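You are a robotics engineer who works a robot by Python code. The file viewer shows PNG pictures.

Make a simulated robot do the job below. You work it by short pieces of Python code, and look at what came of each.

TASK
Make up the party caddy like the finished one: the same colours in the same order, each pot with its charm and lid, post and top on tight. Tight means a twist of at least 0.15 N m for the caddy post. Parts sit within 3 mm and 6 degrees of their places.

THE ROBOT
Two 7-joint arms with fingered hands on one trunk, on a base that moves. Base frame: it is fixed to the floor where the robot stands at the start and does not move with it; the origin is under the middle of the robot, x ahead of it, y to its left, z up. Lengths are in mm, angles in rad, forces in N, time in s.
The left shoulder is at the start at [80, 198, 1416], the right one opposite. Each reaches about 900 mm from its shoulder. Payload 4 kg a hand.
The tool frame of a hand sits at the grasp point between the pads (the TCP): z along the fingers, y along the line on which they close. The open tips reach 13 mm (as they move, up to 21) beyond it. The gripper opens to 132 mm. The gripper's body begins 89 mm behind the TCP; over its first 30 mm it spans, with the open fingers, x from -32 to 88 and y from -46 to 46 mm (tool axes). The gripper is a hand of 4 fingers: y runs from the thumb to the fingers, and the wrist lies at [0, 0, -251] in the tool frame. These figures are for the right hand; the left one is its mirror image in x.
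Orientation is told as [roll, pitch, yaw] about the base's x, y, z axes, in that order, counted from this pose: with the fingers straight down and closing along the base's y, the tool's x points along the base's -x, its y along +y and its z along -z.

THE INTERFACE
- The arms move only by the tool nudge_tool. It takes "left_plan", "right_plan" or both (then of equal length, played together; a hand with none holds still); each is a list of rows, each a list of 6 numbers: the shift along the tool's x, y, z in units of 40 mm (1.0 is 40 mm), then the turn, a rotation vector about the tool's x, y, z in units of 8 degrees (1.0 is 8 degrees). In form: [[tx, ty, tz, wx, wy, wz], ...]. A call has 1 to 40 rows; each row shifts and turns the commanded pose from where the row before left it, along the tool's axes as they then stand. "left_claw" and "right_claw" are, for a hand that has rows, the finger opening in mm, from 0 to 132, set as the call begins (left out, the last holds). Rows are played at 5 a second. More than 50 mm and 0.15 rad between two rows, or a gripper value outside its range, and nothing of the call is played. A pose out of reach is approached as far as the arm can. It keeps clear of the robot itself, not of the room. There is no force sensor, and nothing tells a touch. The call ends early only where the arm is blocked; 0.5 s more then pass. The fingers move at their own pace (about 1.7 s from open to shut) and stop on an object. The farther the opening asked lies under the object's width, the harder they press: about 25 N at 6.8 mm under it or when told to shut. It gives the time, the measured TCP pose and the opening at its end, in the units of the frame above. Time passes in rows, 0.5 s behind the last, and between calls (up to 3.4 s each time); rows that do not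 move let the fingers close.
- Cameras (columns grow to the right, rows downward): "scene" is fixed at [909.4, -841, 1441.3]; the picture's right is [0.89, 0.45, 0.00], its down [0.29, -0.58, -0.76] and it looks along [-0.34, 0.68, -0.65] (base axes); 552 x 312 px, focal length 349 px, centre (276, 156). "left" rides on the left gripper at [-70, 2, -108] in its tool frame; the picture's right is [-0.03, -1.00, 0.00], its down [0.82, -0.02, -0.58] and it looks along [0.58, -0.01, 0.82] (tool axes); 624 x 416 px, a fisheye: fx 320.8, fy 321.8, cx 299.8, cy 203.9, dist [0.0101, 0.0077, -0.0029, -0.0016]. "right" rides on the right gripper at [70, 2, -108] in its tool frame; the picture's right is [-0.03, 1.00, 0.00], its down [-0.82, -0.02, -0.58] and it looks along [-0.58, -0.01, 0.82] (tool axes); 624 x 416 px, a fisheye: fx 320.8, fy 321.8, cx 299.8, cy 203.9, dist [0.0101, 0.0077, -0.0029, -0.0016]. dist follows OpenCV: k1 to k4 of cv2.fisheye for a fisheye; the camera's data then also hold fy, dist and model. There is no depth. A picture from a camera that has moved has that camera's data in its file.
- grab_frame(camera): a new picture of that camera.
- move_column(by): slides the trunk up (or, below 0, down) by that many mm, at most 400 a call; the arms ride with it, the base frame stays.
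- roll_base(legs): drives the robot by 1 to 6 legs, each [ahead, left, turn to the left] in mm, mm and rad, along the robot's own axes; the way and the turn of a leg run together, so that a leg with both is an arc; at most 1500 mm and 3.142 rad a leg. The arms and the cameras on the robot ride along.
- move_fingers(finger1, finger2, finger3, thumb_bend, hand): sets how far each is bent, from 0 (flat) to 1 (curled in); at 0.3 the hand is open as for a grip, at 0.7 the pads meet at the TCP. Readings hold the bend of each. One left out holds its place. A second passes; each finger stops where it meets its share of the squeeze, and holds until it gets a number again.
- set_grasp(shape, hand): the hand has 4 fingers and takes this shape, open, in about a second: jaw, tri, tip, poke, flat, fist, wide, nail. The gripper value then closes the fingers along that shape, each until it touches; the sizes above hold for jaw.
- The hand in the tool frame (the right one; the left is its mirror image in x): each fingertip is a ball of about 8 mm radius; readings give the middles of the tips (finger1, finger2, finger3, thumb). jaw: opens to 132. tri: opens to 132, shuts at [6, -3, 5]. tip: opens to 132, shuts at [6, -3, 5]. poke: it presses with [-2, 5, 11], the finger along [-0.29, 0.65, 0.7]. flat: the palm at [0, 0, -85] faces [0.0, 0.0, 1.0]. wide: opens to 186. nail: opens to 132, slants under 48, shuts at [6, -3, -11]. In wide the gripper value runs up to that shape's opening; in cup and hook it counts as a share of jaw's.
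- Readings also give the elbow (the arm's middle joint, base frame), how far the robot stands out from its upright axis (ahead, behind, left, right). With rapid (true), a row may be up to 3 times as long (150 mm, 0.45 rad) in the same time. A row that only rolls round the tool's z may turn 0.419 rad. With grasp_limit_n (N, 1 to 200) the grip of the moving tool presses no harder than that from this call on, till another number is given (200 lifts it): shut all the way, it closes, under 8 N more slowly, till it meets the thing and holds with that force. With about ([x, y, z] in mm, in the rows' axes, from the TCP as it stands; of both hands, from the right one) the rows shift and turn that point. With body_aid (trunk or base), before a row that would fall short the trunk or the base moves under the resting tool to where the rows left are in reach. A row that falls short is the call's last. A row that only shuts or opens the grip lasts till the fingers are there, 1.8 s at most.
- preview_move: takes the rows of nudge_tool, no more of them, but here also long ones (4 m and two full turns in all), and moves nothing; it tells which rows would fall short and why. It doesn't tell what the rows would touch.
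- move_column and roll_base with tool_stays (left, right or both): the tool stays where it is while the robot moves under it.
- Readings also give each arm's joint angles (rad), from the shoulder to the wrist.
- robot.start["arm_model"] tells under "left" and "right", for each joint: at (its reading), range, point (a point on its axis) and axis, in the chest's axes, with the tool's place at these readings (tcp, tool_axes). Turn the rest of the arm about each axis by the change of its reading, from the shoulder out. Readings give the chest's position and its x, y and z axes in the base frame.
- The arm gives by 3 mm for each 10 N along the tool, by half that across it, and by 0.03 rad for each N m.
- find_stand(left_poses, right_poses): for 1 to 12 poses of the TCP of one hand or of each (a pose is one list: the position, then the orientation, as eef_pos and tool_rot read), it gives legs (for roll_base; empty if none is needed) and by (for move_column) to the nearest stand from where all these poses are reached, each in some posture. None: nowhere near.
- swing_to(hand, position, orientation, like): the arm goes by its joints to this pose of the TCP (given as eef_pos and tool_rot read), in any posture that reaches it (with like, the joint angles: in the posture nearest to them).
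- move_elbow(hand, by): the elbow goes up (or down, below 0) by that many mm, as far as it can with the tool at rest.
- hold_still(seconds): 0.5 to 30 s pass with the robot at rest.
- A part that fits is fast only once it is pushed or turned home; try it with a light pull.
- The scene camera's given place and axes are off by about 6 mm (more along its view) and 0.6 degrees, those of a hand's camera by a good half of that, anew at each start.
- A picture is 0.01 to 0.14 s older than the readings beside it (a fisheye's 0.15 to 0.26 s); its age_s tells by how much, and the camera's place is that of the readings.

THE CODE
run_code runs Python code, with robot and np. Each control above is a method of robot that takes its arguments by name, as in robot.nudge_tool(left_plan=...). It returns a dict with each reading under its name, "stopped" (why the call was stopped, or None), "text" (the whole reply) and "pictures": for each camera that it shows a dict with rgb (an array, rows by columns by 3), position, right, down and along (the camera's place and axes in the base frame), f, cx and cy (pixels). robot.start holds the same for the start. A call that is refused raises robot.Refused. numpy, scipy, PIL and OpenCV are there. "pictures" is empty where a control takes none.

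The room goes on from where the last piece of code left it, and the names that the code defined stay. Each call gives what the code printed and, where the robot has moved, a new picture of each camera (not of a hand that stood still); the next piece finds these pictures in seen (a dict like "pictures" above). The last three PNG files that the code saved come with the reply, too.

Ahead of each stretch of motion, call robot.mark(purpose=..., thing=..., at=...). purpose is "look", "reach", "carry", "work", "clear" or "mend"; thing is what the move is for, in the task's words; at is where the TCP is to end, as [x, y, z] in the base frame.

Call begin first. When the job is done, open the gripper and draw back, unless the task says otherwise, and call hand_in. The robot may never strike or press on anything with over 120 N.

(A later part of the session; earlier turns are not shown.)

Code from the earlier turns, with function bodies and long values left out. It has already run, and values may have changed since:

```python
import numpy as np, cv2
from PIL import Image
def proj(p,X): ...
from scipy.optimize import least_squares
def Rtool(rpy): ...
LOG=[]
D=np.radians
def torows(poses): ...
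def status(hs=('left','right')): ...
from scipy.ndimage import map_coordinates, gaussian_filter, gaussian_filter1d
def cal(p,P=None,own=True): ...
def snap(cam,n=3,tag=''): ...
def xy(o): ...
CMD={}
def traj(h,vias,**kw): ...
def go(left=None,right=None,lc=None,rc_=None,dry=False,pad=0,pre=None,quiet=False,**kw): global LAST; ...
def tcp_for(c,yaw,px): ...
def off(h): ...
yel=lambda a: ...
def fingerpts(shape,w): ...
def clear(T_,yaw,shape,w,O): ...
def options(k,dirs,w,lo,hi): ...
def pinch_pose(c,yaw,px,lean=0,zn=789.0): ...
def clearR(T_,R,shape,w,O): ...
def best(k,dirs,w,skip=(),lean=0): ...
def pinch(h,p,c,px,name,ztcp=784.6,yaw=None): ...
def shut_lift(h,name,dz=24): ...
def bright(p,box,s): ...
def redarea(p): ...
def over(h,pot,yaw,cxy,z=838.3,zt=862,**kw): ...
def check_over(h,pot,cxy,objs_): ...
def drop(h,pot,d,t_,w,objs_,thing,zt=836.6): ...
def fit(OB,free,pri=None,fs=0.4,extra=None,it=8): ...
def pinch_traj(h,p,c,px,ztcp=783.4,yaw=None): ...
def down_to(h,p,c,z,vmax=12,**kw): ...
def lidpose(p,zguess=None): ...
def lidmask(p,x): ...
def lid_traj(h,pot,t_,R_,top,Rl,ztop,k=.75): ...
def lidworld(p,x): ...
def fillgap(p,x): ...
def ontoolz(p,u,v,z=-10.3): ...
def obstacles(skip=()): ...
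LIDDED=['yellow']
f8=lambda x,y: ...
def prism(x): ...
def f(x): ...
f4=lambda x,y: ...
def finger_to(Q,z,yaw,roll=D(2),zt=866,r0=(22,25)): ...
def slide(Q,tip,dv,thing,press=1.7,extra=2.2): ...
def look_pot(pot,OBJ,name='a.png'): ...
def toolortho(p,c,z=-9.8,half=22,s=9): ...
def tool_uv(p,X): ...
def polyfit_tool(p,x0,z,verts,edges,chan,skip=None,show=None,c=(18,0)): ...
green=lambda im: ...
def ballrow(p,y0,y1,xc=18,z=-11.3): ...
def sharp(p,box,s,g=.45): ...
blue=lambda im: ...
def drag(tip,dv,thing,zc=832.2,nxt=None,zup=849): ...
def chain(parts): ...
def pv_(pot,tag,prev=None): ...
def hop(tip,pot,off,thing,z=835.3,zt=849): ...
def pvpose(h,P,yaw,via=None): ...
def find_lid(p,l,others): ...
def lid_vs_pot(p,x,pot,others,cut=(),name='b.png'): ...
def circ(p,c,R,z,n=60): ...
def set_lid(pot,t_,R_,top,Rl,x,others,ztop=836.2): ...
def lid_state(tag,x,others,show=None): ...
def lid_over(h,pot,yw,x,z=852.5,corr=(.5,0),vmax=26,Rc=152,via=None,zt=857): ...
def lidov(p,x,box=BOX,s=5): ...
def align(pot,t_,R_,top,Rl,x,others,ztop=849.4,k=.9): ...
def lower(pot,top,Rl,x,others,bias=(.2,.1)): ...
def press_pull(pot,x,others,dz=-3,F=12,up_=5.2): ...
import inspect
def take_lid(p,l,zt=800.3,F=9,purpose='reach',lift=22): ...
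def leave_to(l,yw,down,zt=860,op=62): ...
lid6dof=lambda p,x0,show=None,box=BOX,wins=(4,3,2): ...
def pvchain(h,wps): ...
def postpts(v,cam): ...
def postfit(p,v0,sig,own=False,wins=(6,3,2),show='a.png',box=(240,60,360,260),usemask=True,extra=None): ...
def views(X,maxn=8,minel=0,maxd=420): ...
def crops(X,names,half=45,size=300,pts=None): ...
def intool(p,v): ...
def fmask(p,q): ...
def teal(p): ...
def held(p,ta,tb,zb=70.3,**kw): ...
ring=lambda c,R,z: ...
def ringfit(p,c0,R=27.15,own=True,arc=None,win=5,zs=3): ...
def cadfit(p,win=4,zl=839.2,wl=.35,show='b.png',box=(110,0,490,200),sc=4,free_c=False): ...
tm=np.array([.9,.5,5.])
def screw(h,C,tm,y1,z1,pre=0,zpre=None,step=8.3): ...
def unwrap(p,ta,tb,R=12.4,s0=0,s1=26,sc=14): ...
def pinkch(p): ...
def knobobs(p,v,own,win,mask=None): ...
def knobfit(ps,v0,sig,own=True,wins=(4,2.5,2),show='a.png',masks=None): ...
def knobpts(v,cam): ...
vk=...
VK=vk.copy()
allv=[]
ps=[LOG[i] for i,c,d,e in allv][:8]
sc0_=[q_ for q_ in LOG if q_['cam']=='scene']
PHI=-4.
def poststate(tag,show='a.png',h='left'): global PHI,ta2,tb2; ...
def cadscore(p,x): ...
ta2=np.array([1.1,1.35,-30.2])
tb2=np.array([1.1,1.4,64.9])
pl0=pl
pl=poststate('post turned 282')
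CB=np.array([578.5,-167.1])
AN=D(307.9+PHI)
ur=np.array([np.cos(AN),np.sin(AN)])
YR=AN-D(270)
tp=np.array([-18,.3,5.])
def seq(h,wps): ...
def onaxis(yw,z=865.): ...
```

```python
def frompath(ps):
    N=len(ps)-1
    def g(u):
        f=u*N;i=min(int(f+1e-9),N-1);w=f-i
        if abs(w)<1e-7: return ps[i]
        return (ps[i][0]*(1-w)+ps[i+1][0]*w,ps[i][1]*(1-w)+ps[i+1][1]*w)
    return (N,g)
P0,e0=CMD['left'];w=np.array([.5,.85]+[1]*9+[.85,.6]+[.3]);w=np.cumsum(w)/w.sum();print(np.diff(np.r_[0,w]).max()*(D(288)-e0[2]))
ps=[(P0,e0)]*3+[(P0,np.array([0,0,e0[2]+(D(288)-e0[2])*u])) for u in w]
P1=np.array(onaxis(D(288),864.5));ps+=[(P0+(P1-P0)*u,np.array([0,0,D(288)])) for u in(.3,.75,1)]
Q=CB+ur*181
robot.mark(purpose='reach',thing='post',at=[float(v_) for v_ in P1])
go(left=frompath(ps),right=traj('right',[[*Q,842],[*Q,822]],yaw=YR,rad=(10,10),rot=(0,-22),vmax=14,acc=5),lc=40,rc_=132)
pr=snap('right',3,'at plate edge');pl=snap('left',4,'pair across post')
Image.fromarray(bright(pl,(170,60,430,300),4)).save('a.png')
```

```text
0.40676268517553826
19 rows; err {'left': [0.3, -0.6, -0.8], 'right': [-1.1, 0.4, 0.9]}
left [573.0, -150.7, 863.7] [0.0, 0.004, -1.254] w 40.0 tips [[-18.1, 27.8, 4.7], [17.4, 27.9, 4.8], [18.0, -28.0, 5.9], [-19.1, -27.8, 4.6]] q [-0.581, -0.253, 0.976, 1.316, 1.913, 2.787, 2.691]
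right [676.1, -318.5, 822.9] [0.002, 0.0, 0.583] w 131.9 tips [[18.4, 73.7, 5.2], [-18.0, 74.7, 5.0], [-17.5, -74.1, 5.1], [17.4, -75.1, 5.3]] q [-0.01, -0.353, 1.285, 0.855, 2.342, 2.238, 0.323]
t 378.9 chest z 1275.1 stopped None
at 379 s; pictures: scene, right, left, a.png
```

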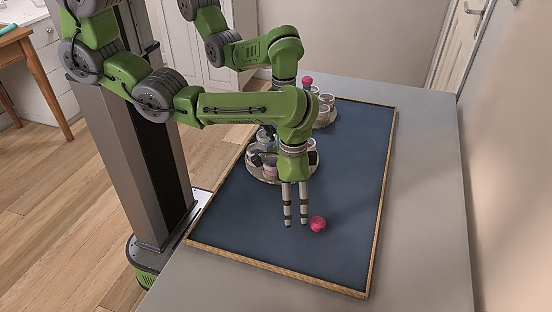

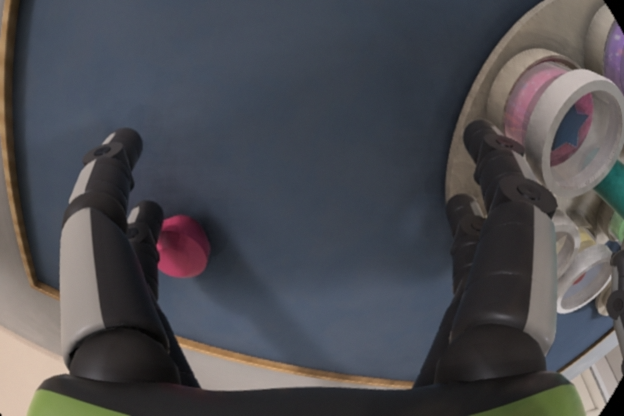

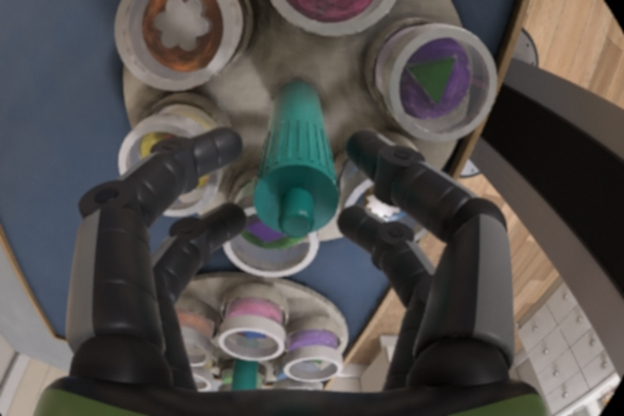

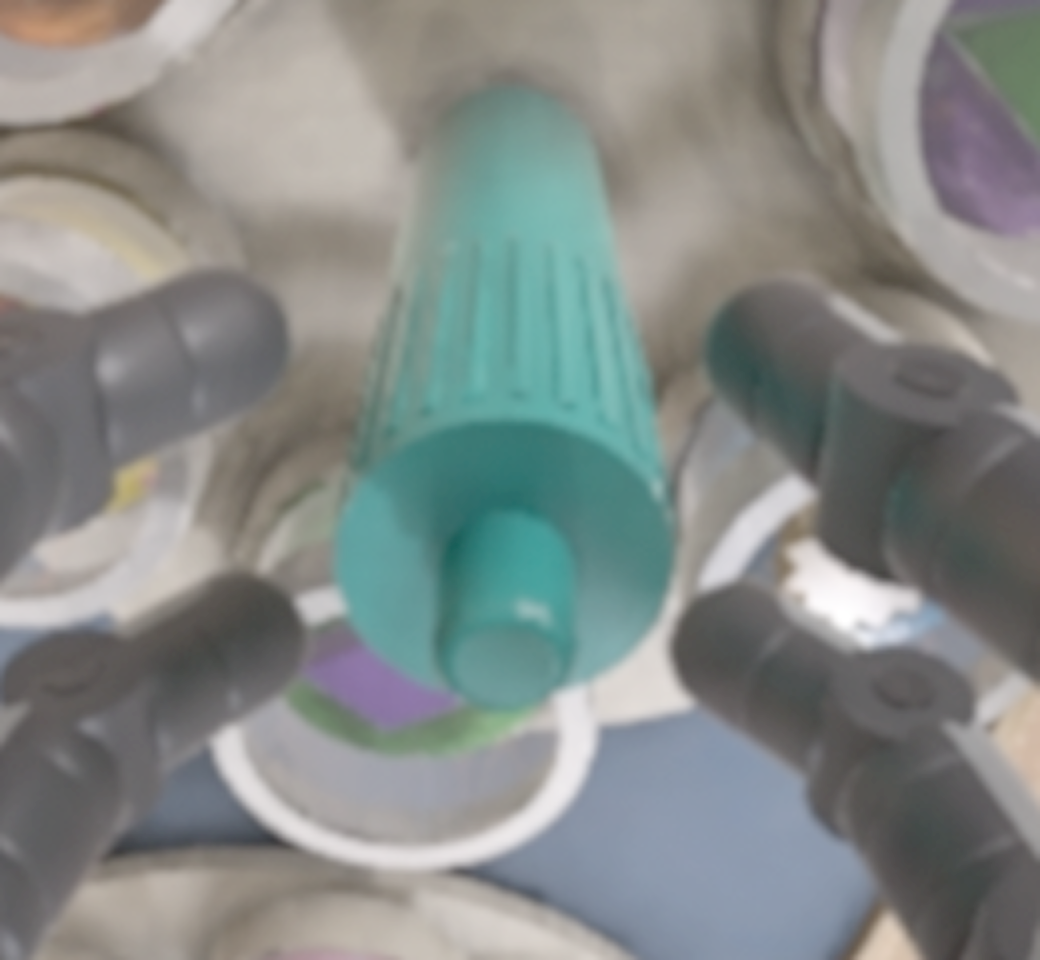

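```python
def poststate(tag,show='a.png',h='left',p=None,sx=1):
    global ta2,tb2,PHI
    p=snap(h,4,tag) if p is None else p
    best=None
    for d in(0,-3,-6,-10,-15,-22,-30,-40,-52):
        p['_cx']=np.array([1,1,.5,PHI+d]);sc=cadscore(p,p['_cx'])
        if best is None or sc>best[0]: best=(sc,p['_cx'].copy())
    p['_cx']=best[1];x=cadfit(p,show='b.png',box=(90,0,510,300),sc=3);PHI=x[3];p['_cx']=x;Cc=xy('cad')+x[:2];zp=796+x[2]
    A=p['t']+p['R']@ta2;B=p['t']+p['R']@tb2
    v=postfit(p,[*A,*(B-A)[:2],12.66,95.1],[5,5,5,5,5,.01,.05],box=(220,60,380,280),show=show);ta2,tb2=intool(p,v);p['_post']=(ta2,tb2)
    cam=cal(p,own=False)['position'];T_=v[:3];dvec=T_-cam;u=dvec[:2]/np.linalg.norm(dvec[:2]);k=((Cc-cam[:2])@u)/(dvec[:2]@u)
    print('tcp',np.round(p['t'],1),'cmd',np.round(CMD[h][0],1),'foot: by size %.1f, by axis %.1f'%(T_[2]-95.1-zp,cam[2]+k*dvec[2]-95.1-zp),p['r'][h+'_fingertips']);return p
ta2=np.array([-17,.5,-30.2]);tb2=np.array([-17,.5,64.9])
pl=poststate('',p=pl)
pr['_cx']=np.array([1,1,.5,PHI]);xq=cadfit(pr,show='c.png',box=(420,0,624,330),sc=4)
for tip in pr['r']['right_fingertips'][:2]:
    W=pr['t']+pr['R']@np.array(tip);d=W[:2]-xy('cad')-xq[:2];print(np.round(W,1),'R %.1f angle %.1f'%(np.linalg.norm(d),np.degrees(np.arctan2(d[1],d[0]))%360))
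```

```text
caddy seen at [ 578.5 -167.5] dz 1.0 turn -55.7 n [39, 10, 6, 34, 16]
post top [ 577.7 -166.1  894.3] bottom [ 578.1 -166.6  799.2] R 12.66 L 95.1 n [17 24 10 37 14] res 0.22
in tool: top [-16.7  -0.9 -30.5] at balls [-17.   -0.8   5. ] bottom [-17.6  -0.7  64.6]
tcp [ 573.3 -149.9  863.8] cmd [ 572.7 -150.1  864.5] foot: by size 2.2, by axis 4.5 [[-18.1, 27.8, 4.7], [17.4, 27.9, 4.8], [18.0, -28.0, 5.9], [-19.1, -27.8, 4.6]]
caddy seen at [ 580.1 -166.6] dz 0.7 turn -53.3 n [19, 33, 5]
[ 620.9 -266.6  817.6] R 108.0 angle 292.2
[ 650.8 -245.8  817.8] R 106.1 angle 311.8
at 379 s; pictures: b.png, a.png, c.png
```

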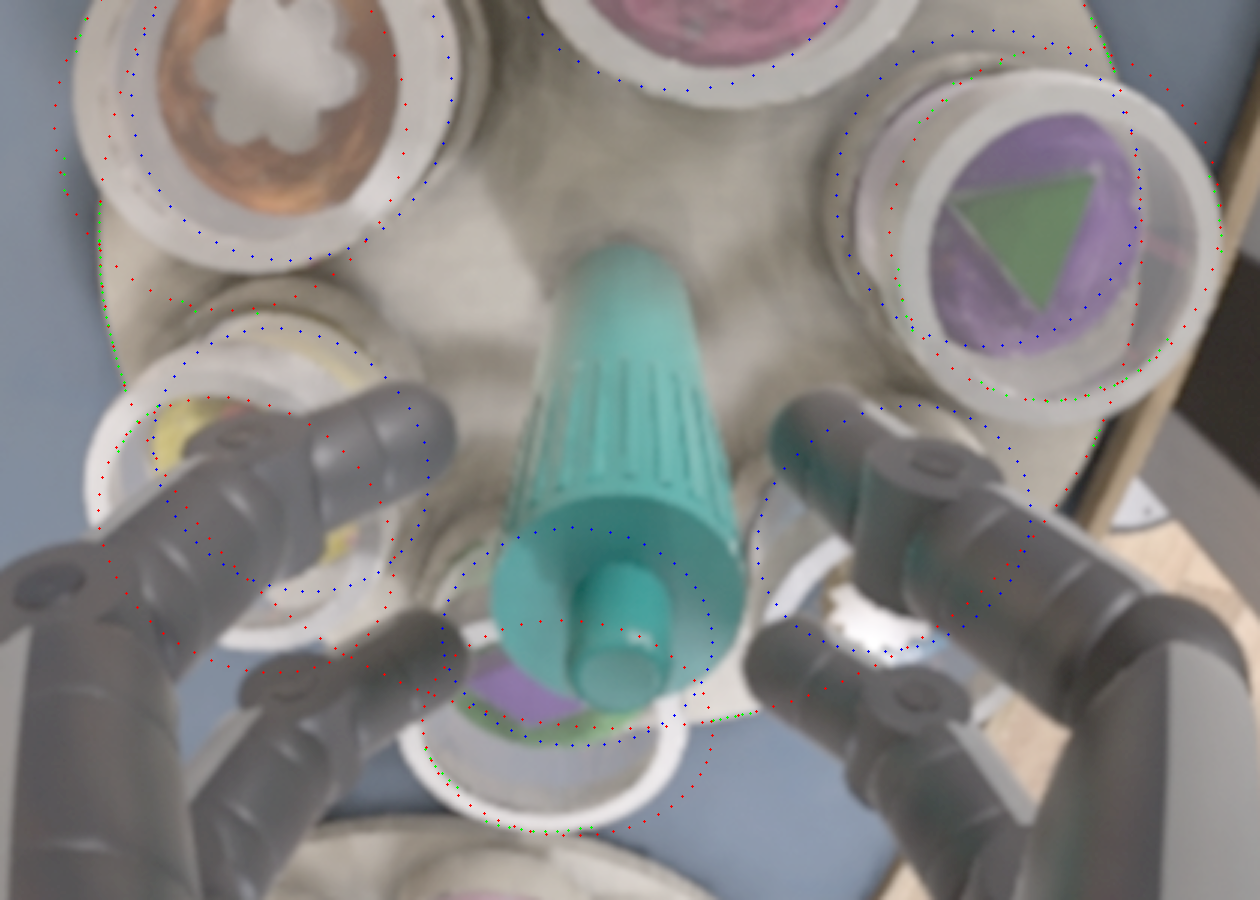

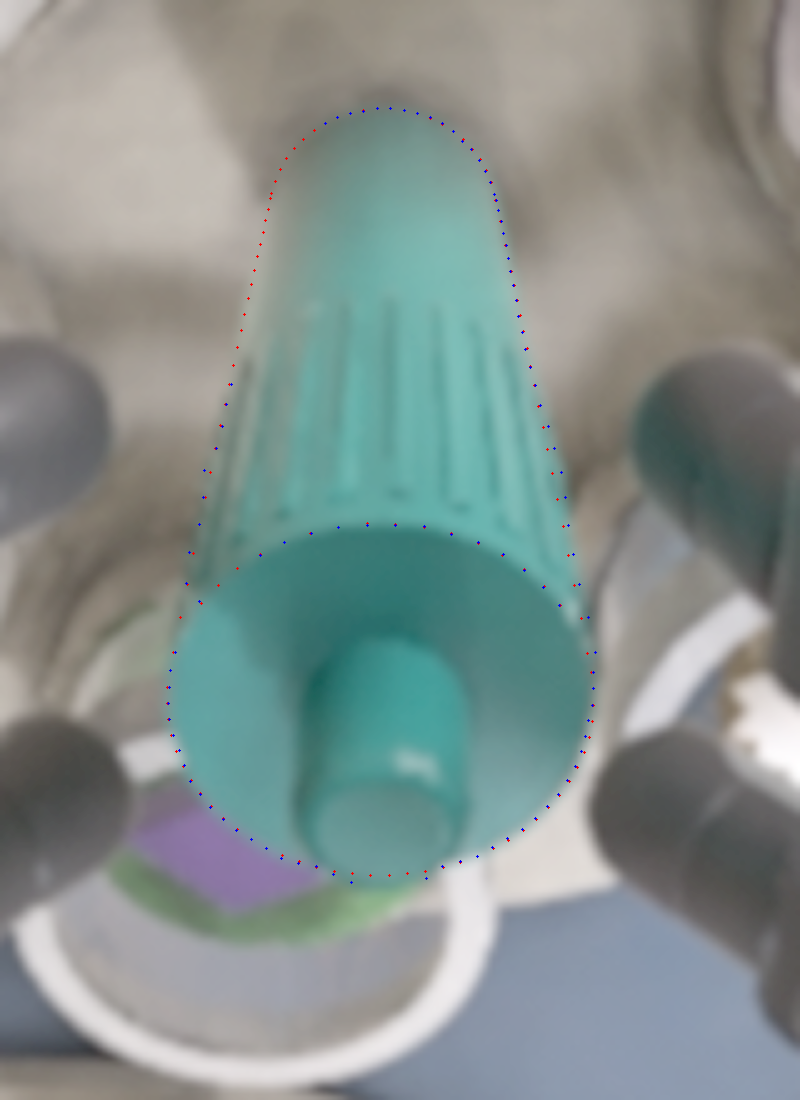

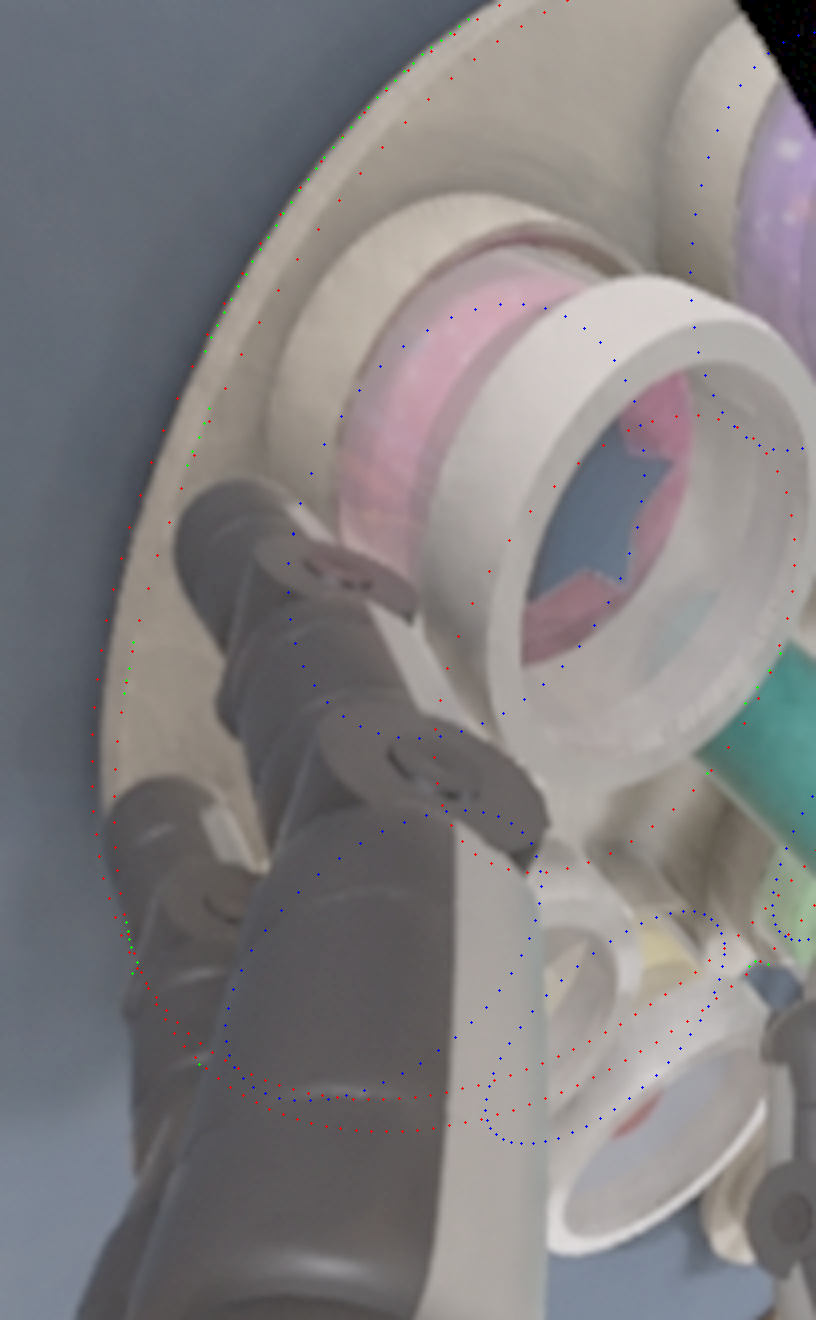

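```python
_s=inspect.getsource(poststate).replace('for d in(0,-3,-6,-10,-15,-22,-30,-40,-52):','for d in np.arange(4,-26,-1.):');exec(_s)
PHI=-4.9
pl=poststate('',p=pl)
pr['_cx']=np.array([1,1,.5,PHI]);xq=cadfit(pr,show='c.png',box=(420,0,624,330),sc=4)
for tip in pr['r']['right_fingertips'][:2]:
    W=pr['t']+pr['R']@np.array(tip);d=W[:2]-xy('cad')-xq[:2];print(np.round(W,1),'R %.1f angle %.1f'%(np.linalg.norm(d),np.degrees(np.arctan2(d[1],d[0]))%360))
```

```text
caddy seen at [ 578.5 -167.5] dz 0.9 turn -0.8 n [40, 11, 33, 14, 31, 29]
post top [ 577.7 -166.1  894.3] bottom [ 578.1 -166.6  799.2] R 12.66 L 95.1 n [17 24 10 37 14] res 0.22
in tool: top [-16.7  -0.9 -30.5] at balls [-17.   -0.8   5. ] bottom [-17.6  -0.7  64.6]
tcp [ 573.3 -149.9  863.8] cmd [ 572.7 -150.1  864.5] foot: by size 2.3, by axis 4.5 [[-18.1, 27.8, 4.7], [17.4, 27.9, 4.8], [18.0, -28.0, 5.9], [-19.1, -27.8, 4.6]]
caddy seen at [ 578.1 -165.9] dz -0.1 turn -0.5 n [71, 12]
[ 620.9 -266.6  817.6] R 109.4 angle 293.0
[ 650.8 -245.8  817.8] R 108.0 angle 312.3
at 379 s; pictures: b.png, a.png, c.png
```

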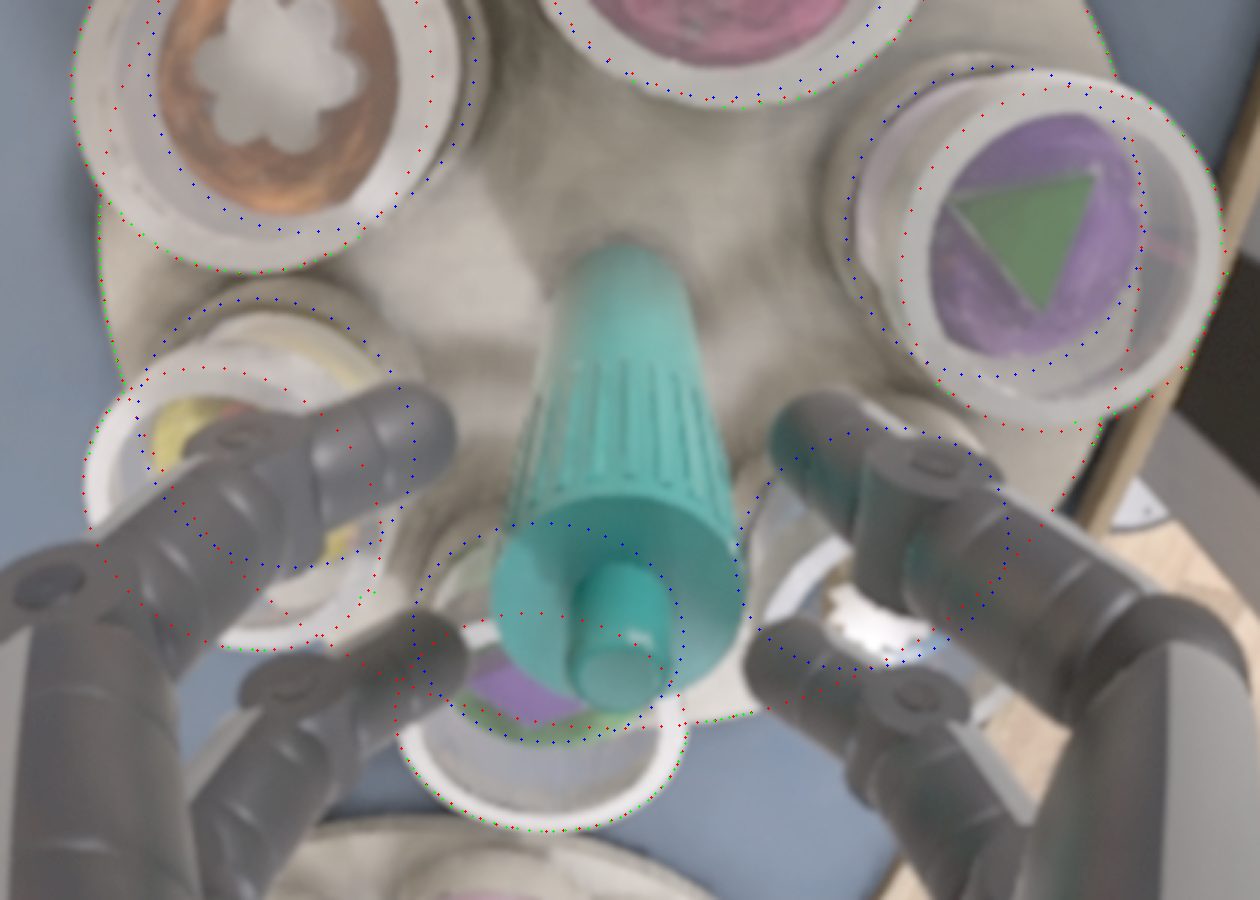

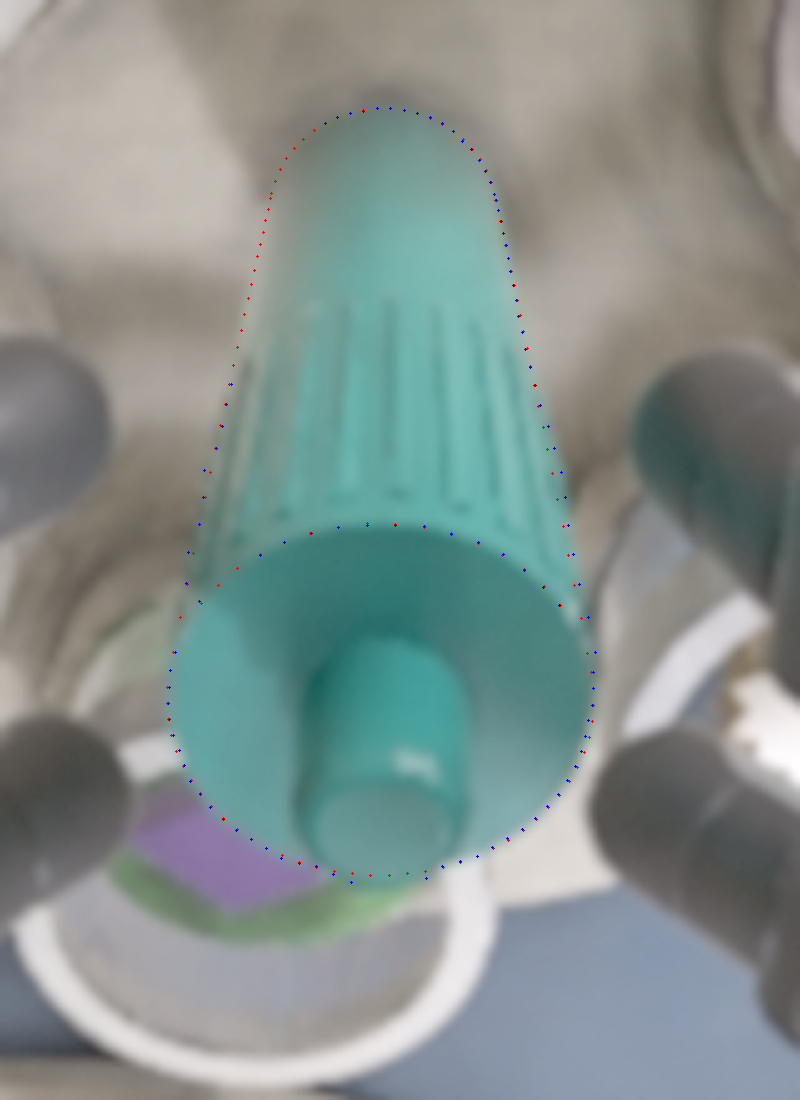

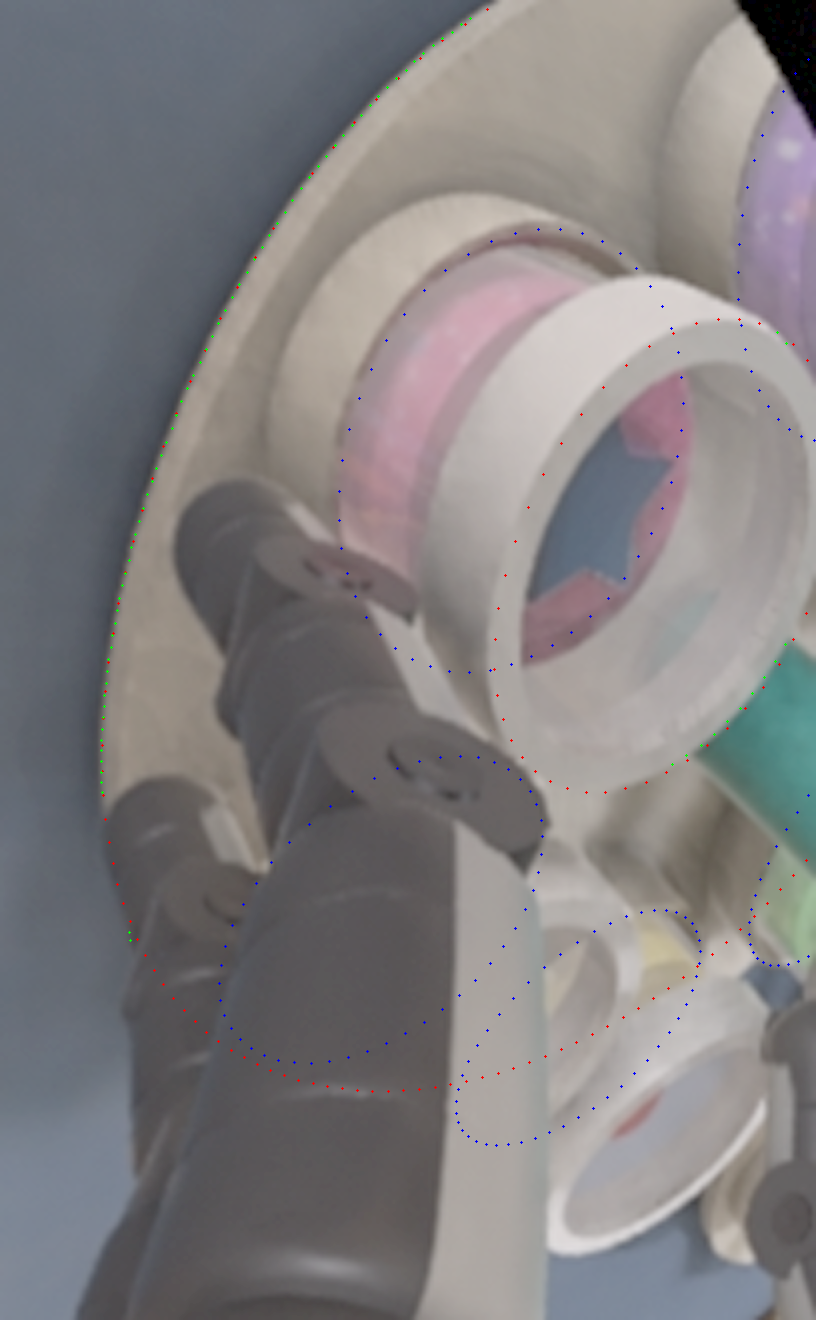

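```python
pl2=snap('left',4,'pair across post b');print(np.abs(pl2['rgb'].astype(float)-pl['rgb']).mean(),pl2.get('age_s'),robot.grab_frame(camera='left')['text'][:400])
pl=poststate('',p=pl2)
def tipfit(p,k,guess=None,r=7.9):
    """centre of a fingertip ball from its outline, at tool z=5"""
    q=cal(p,own=False);h=p['cam'];tip=np.array(p['r'][h+'_fingertips'][k] if guess is None else guess,float);g=p['rgb'].astype(float).mean(2);sg=1 if k<2 else -1
    def outl(c):
        X=p['t']+p['R']@np.r_[c,tip[2]];w=X-q['position'];d=np.linalg.norm(w);w/=d;e1=p['R']@np.array([0,-sg,0.]);e1-=w*(e1@w);e1/=np.linalg.norm(e1);e2=np.cross(w,e1);a=np.radians(np.linspace(-80,80,33))
        return proj(q,X-w*r*r/d+r*np.sqrt(1-r*r/d/d)*(np.outer(np.cos(a),e1)+np.outer(np.sin(a),e2))),proj(q,X)[0]
    c=tip[:2].copy()
    for win in(5,3,2):
        uv,cc=outl(c);N=uv-cc;N/=np.linalg.norm(N,axis=1)[:,None];s=np.arange(-win-3,win+3.01,.25);ob=[]
        for i in range(len(uv)):
            pr_=map_coordinates(g,[uv[i,1]+s*N[i,1],uv[i,0]+s*N[i,0]],order=1);e=gaussian_filter1d(pr_,2.5,order=1)*4;seg=e[12:-12];j=np.argmax(seg)
            if j in(0,len(seg)-1) or seg[j]<3: continue
            ob.append((i,*(uv[i]+s[j+12]*N[i]),*N[i]))
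        ob=np.array(ob);c=least_squares(lambda c:((outl(c)[0][ob[:,0].astype(int)]-ob[:,1:3])*ob[:,3:]).sum(1),c,loss='soft_l1',f_scale=.4).x
    return np.round(c,2),len(ob)
print([tipfit(pl,k) for k in range(4)])
```

```text
0.5679086538461539 0.228 taken
caddy seen at [ 578.5 -167.5] dz 0.9 turn -0.8 n [40, 10, 33, 14, 31, 30]
post top [ 577.7 -166.1  894.2] bottom [ 578.1 -166.6  799.1] R 12.66 L 95.1 n [17 24 10 36 15] res 0.23
in tool: top [-16.7  -0.9 -30.5] at balls [-17.   -0.8   5. ] bottom [-17.5  -0.7  64.6]
tcp [ 573.3 -149.9  863.8] cmd [ 572.7 -150.1  864.5] foot: by size 2.2, by axis 4.5 [[-18.1, 27.8, 4.7], [17.4, 27.9, 4.8], [18.0, -28.0, 5.9], [-19.1, -27.8, 4.6]]
[(array([-18.81,  28.39]), 33), (array([18.02, 29.01]), 33), (array([ 18.79, -28.4 ]), 33), (array([-18.52, -28.5 ]), 33)]
at 379 s; pictures: b.png, a.png
```

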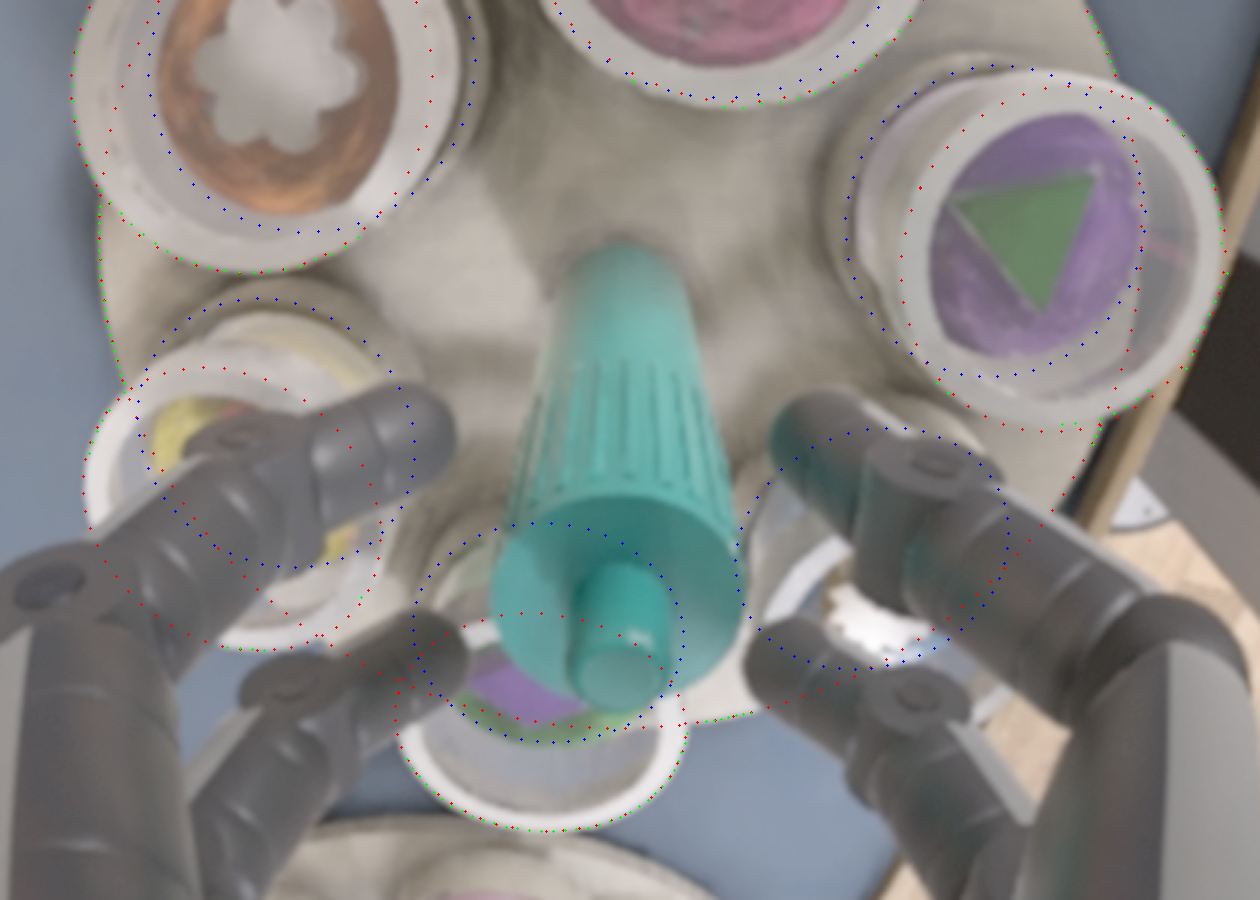

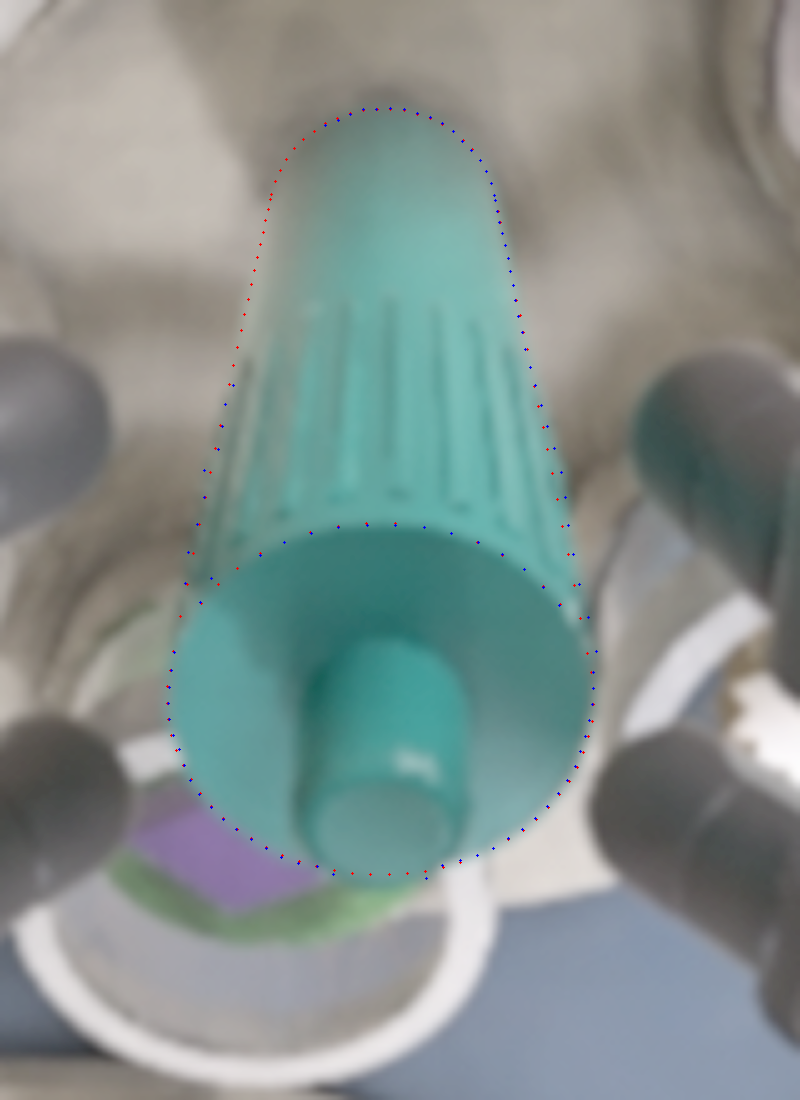

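```python
Q=np.array([677.2,-309.4])
robot.mark(purpose='reach',thing='caddy',at=[*Q,811])
go(right=traj('right',[[*Q,819],[*Q,808.0]],yaw=D(31.2),rad=3,rot=(0,.45),vmax=5,acc=3),pad=1)
pr=snap('right',3,'plate held')
robot.mark(purpose='reach',thing='post',at=[float(v_) for v_ in CMD['left'][0]])
LAST=robot.move_fingers(finger1=.72,thumb_bend=.72,hand='left');status();print(LAST['left_bend'])
pl=poststate('post pinched');print([tipfit(pl,k) for k in (0,3)])
Image.fromarray(bright(pl,(170,60,430,300),4)).save('c.png')
```

```text
5 rows; err {'right': [0.6, 1.5, 0.5]}
right [677.8, -307.9, 808.5] [0.004, 0.004, 0.552] w 131.9 tips [[18.4, 73.7, 5.2], [-18.0, 74.7, 5.0], [-17.5, -74.1, 5.1], [17.4, -75.1, 5.3]] q [-0.037, -0.326, 1.225, 0.86, 2.367, 2.199, 0.401]
t 380.2 chest z 1275.1 stopped None
left [572.0, -150.6, 862.4] [-0.002, 0.004, -1.255] w 19.8 tips [[-17.7, 25.9, 8.6], [17.4, 27.9, 4.8], [18.0, -28.0, 5.9], [-18.5, -9.6, 5.2]] q [-0.583, -0.255, 0.972, 1.319, 1.916, 2.784, 2.693]
right [678.2, -308.4, 808.4] [0.004, 0.002, 0.551] w 131.9 tips [[18.4, 73.7, 5.2], [-18.0, 74.7, 5.0], [-17.5, -74.1, 5.1], [17.4, -75.1, 5.3]] q [-0.033, -0.323, 1.223, 0.859, 2.368, 2.197, 0.401]
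t 381.5 chest z 1275.7 stopped None
[0.59, 0.58, 0.58, 0.69]
caddy seen at [ 578. -167.] dz 1.6 turn -7.6 n [22, 5, 29, 13, 8, 4, 11]
post top [ 574.7 -160.5  882.5] bottom [ 583.4 -160.3  787.8] R 12.66 L 95.1 n [11  2 10  4  7] res 0.43
in tool: top [-10.8  -0.2 -20.7] at balls [-11.6   2.1   5. ] bottom [-13.6   8.2  74. ]
tcp [ 571.5 -150.1  861.9] cmd [ 572.7 -150.1  864.5] foot: by size -10.2, by axis 0.3 [[-17.7, 25.9, 8.6], [17.4, 27.9, 4.8], [18.0, -28.0, 5.9], [-18.5, -9.6, 5.2]]
[(array([-17.89,  27.08]), 24), (array([-17.75,  -9.7 ]), 23)]
at 382 s; pictures: scene, right, left, b.png, a.png, c.png
```

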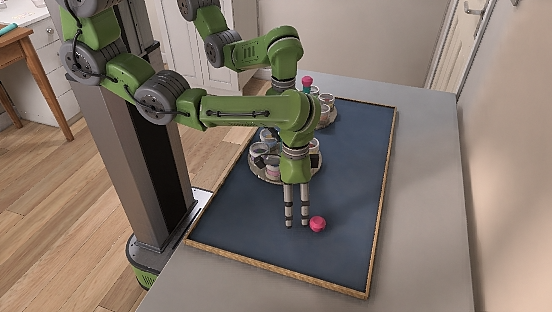

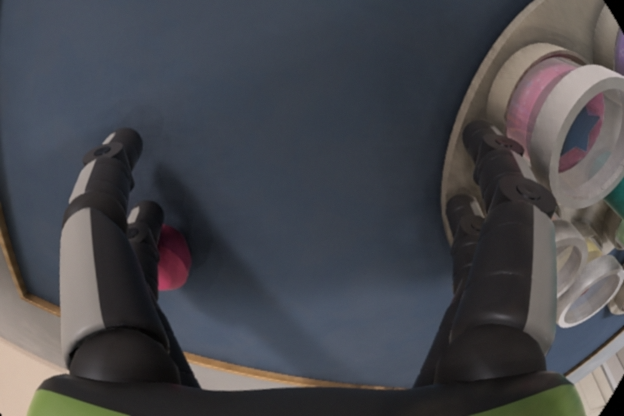

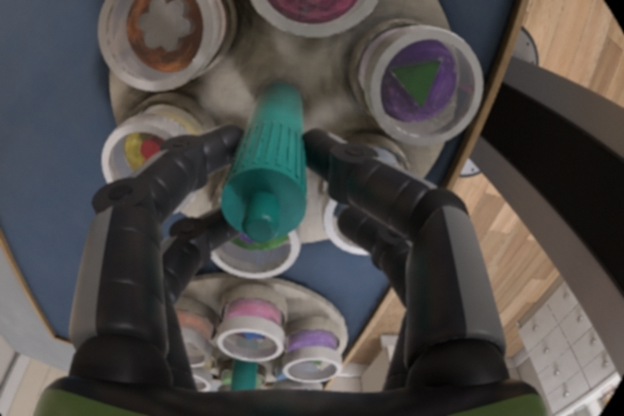

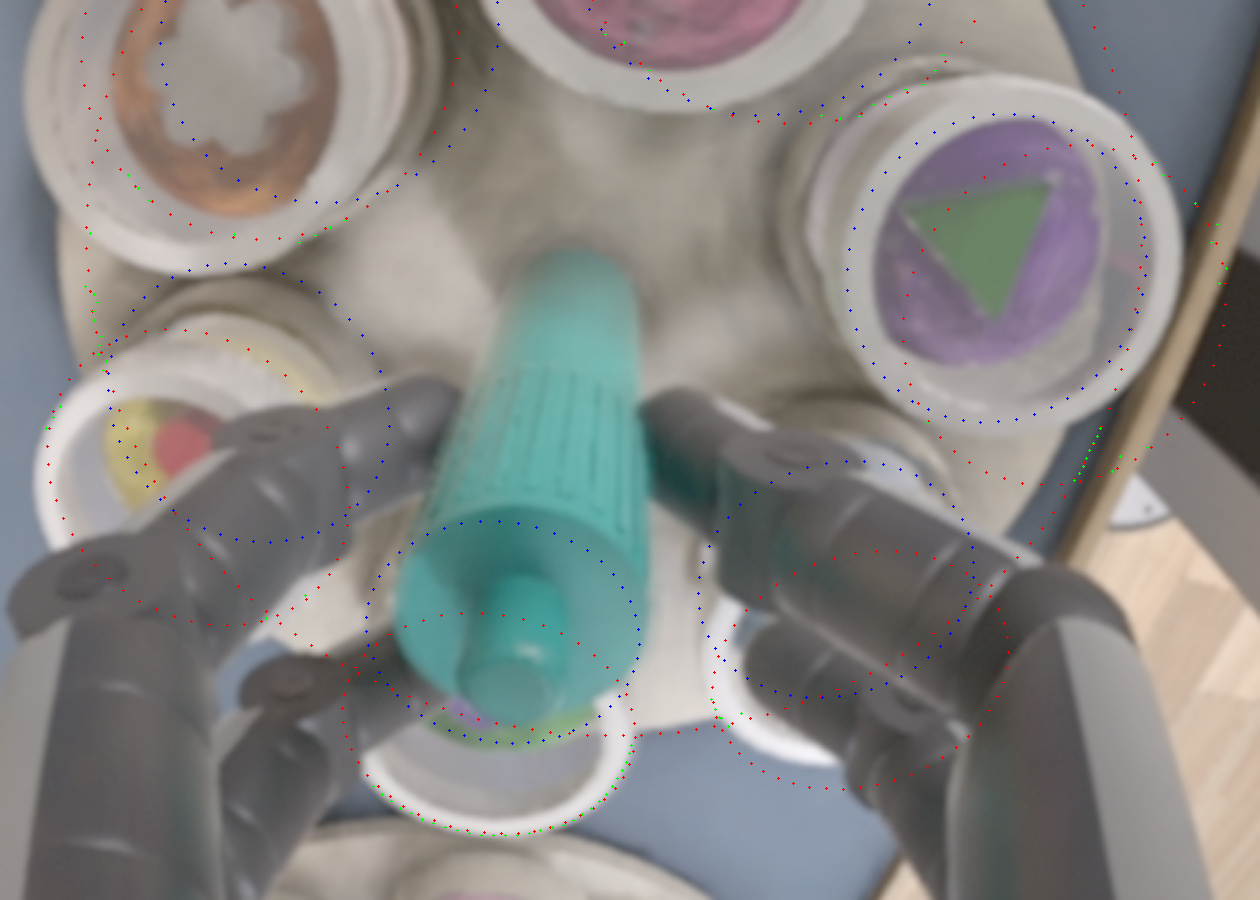

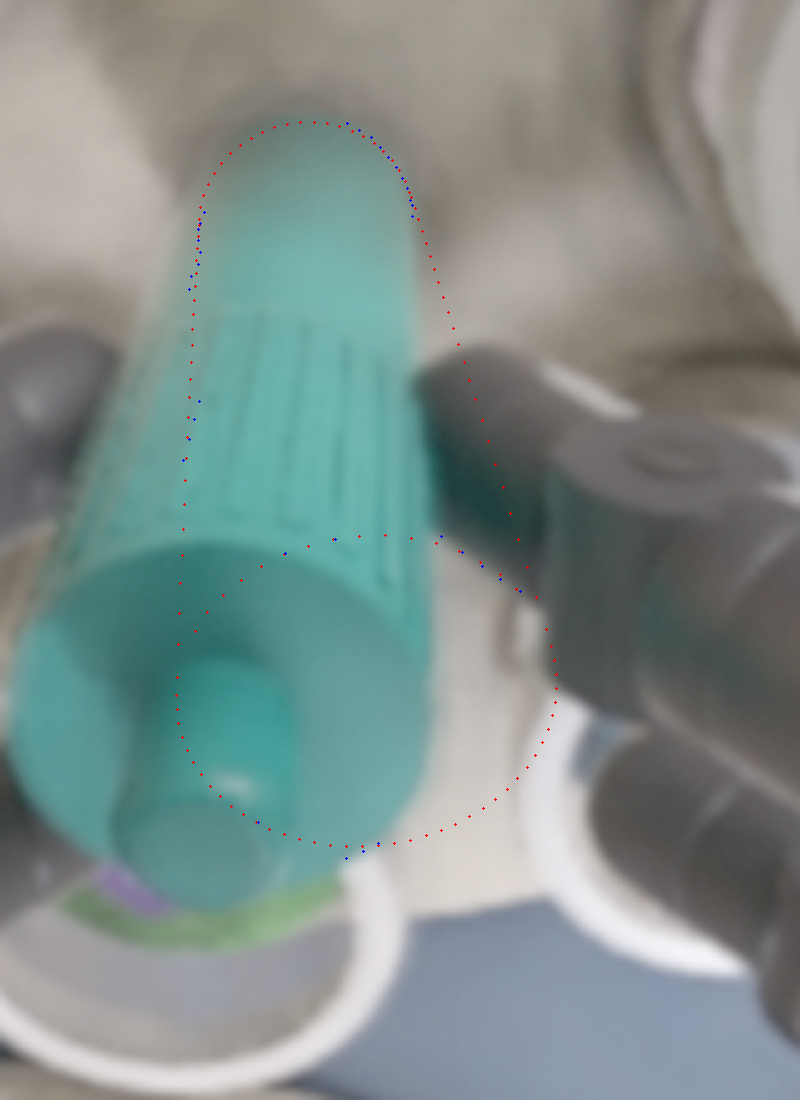

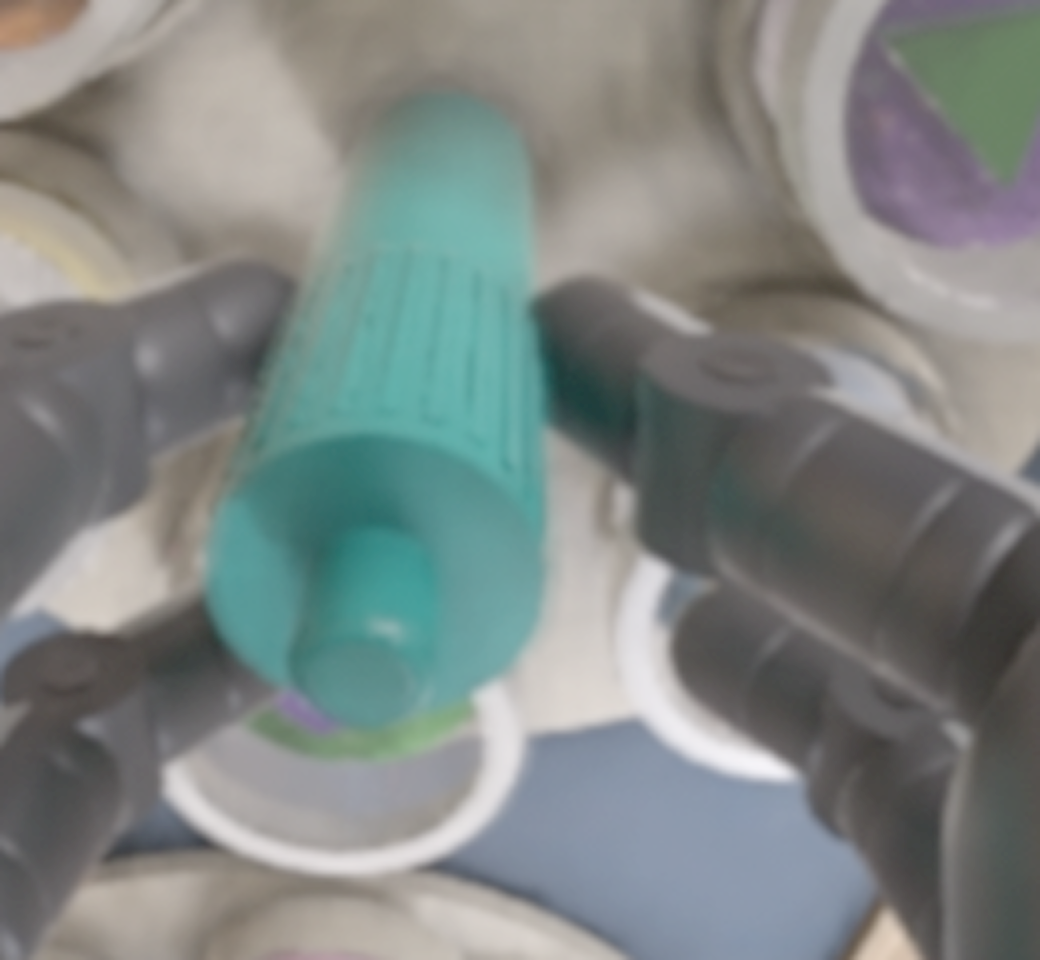

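```python
def cadsearch(p,c0,phi0,rng=10,dphi=6):
    best=None
    for dx in np.arange(-rng,rng+.1,2):
        for dy in np.arange(-rng,rng+.1,2):
            for f in np.arange(-dphi,dphi+.1,2):
                x=np.array([c0[0]+dx,c0[1]+dy,.5,phi0+f]);s_=cadscore2(p,x)
                if best is None or s_>best[0]: best=(s_,x)
    p['_cx']=best[1];return best[1]
def cadscore2(p,x):
    if '_gb' not in p: p['_gb']=cv2.GaussianBlur(p['rgb'].astype(float).mean(2),(0,0),1.5);p['_fm']=fmask(p);p['_q']=cal(p,own=False)
    q,g,m=p['_q'],p['_gb'],p['_fm'];C=xy('cad');c_,s_=np.cos(D(x[3])),np.sin(D(x[3]));a=np.linspace(0,6.283,30)
    cs=np.array([C+x[:2]+np.array([[c_,-s_],[s_,c_]])@(xy('P_'+n)-C) for n in LIDDED]);S=[]
    for R in(25,29.5,20):
        X=np.c_[(cs[:,None,:]+R*np.c_[np.cos(a),np.sin(a)][None]).reshape(-1,2),np.full(180,839+x[2])];uv=proj(q,X);ok=(uv[:,0]>2)&(uv[:,0]<621)&(uv[:,1]>2)&(uv[:,1]<413);uv=np.clip(uv,0,[623,415]);S.append(map_coordinates(g,[uv[:,1],uv[:,0]],order=1))
        if R==25: good=ok&(m[uv[:,1].astype(int),uv[:,0].astype(int)]==0)
    return (2*S[0]-S[1]-S[2])[good].sum()
print(cadsearch(pl,(7,3),-1));x=cadfit(pl,show='b.png',box=(90,0,510,300),sc=3)
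A=pl['t']+pl['R']@np.array([-17,8,-32]);B=pl['t']+pl['R']@np.array([-17,7.5,63])
v=postfit(pl,[*A,*(B-A)[:2],12.66,95.1],[5,5,5,5,5,.01,.05],box=(200,60,360,280));ta2,tb2=intool(pl,v)
pr2=snap('right',3,'plate after pinch');Image.fromarray(np.hstack([bright(k,(420,0,624,330),3) for k in(pr,pr2)])).save('c.png')
pr['_cx']=np.array([1,1,.5,-.8]);xq=cadfit(pr,show=None)
pr2['_cx']=x.copy();xq2=cadfit(pr2,show=None)
for p_,xx in((pr,xq),(pr2,xq2)):
  for tip in p_['r']['right_fingertips'][:2]:
    W=p_['t']+p_['R']@np.array(tip);d=W[:2]-xy('cad')-xx[:2];print(np.round(W,1),'R %.1f angle %.1f'%(np.linalg.norm(d),np.degrees(np.arctan2(d[1],d[0]))%360))
```

```text
[ 7.   3.   0.5 -1. ]
caddy seen at [ 585.  -164.4] dz 0.2 turn -2.0 n [38, 14, 30, 15, 29, 12, 39]
post top [ 584.8 -163.   893.9] bottom [ 585.  -163.4  798.8] R 12.66 L 95.1 n [17 15  3 33 14] res 0.26
in tool: top [-16.2   8.6 -32.1] at balls [-16.6   8.7   5. ] bottom [-17.1   8.7  63. ]
caddy seen at [ 578.6 -166.6] dz -0.1 turn -1.7 n [56, 8]
caddy seen at [ 585.9 -163.1] dz 0.3 turn -4.2 n [77, 7]
[ 624.  -254.7  803.8] R 99.1 angle 297.3
[ 654.5 -234.7  803.9] R 101.9 angle 318.1
[ 624.3 -255.   803.7] R 99.6 angle 292.6
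[ 654.8 -235.1  803.9] R 99.6 angle 313.7
at 382 s; pictures: b.png, a.png, c.png
```

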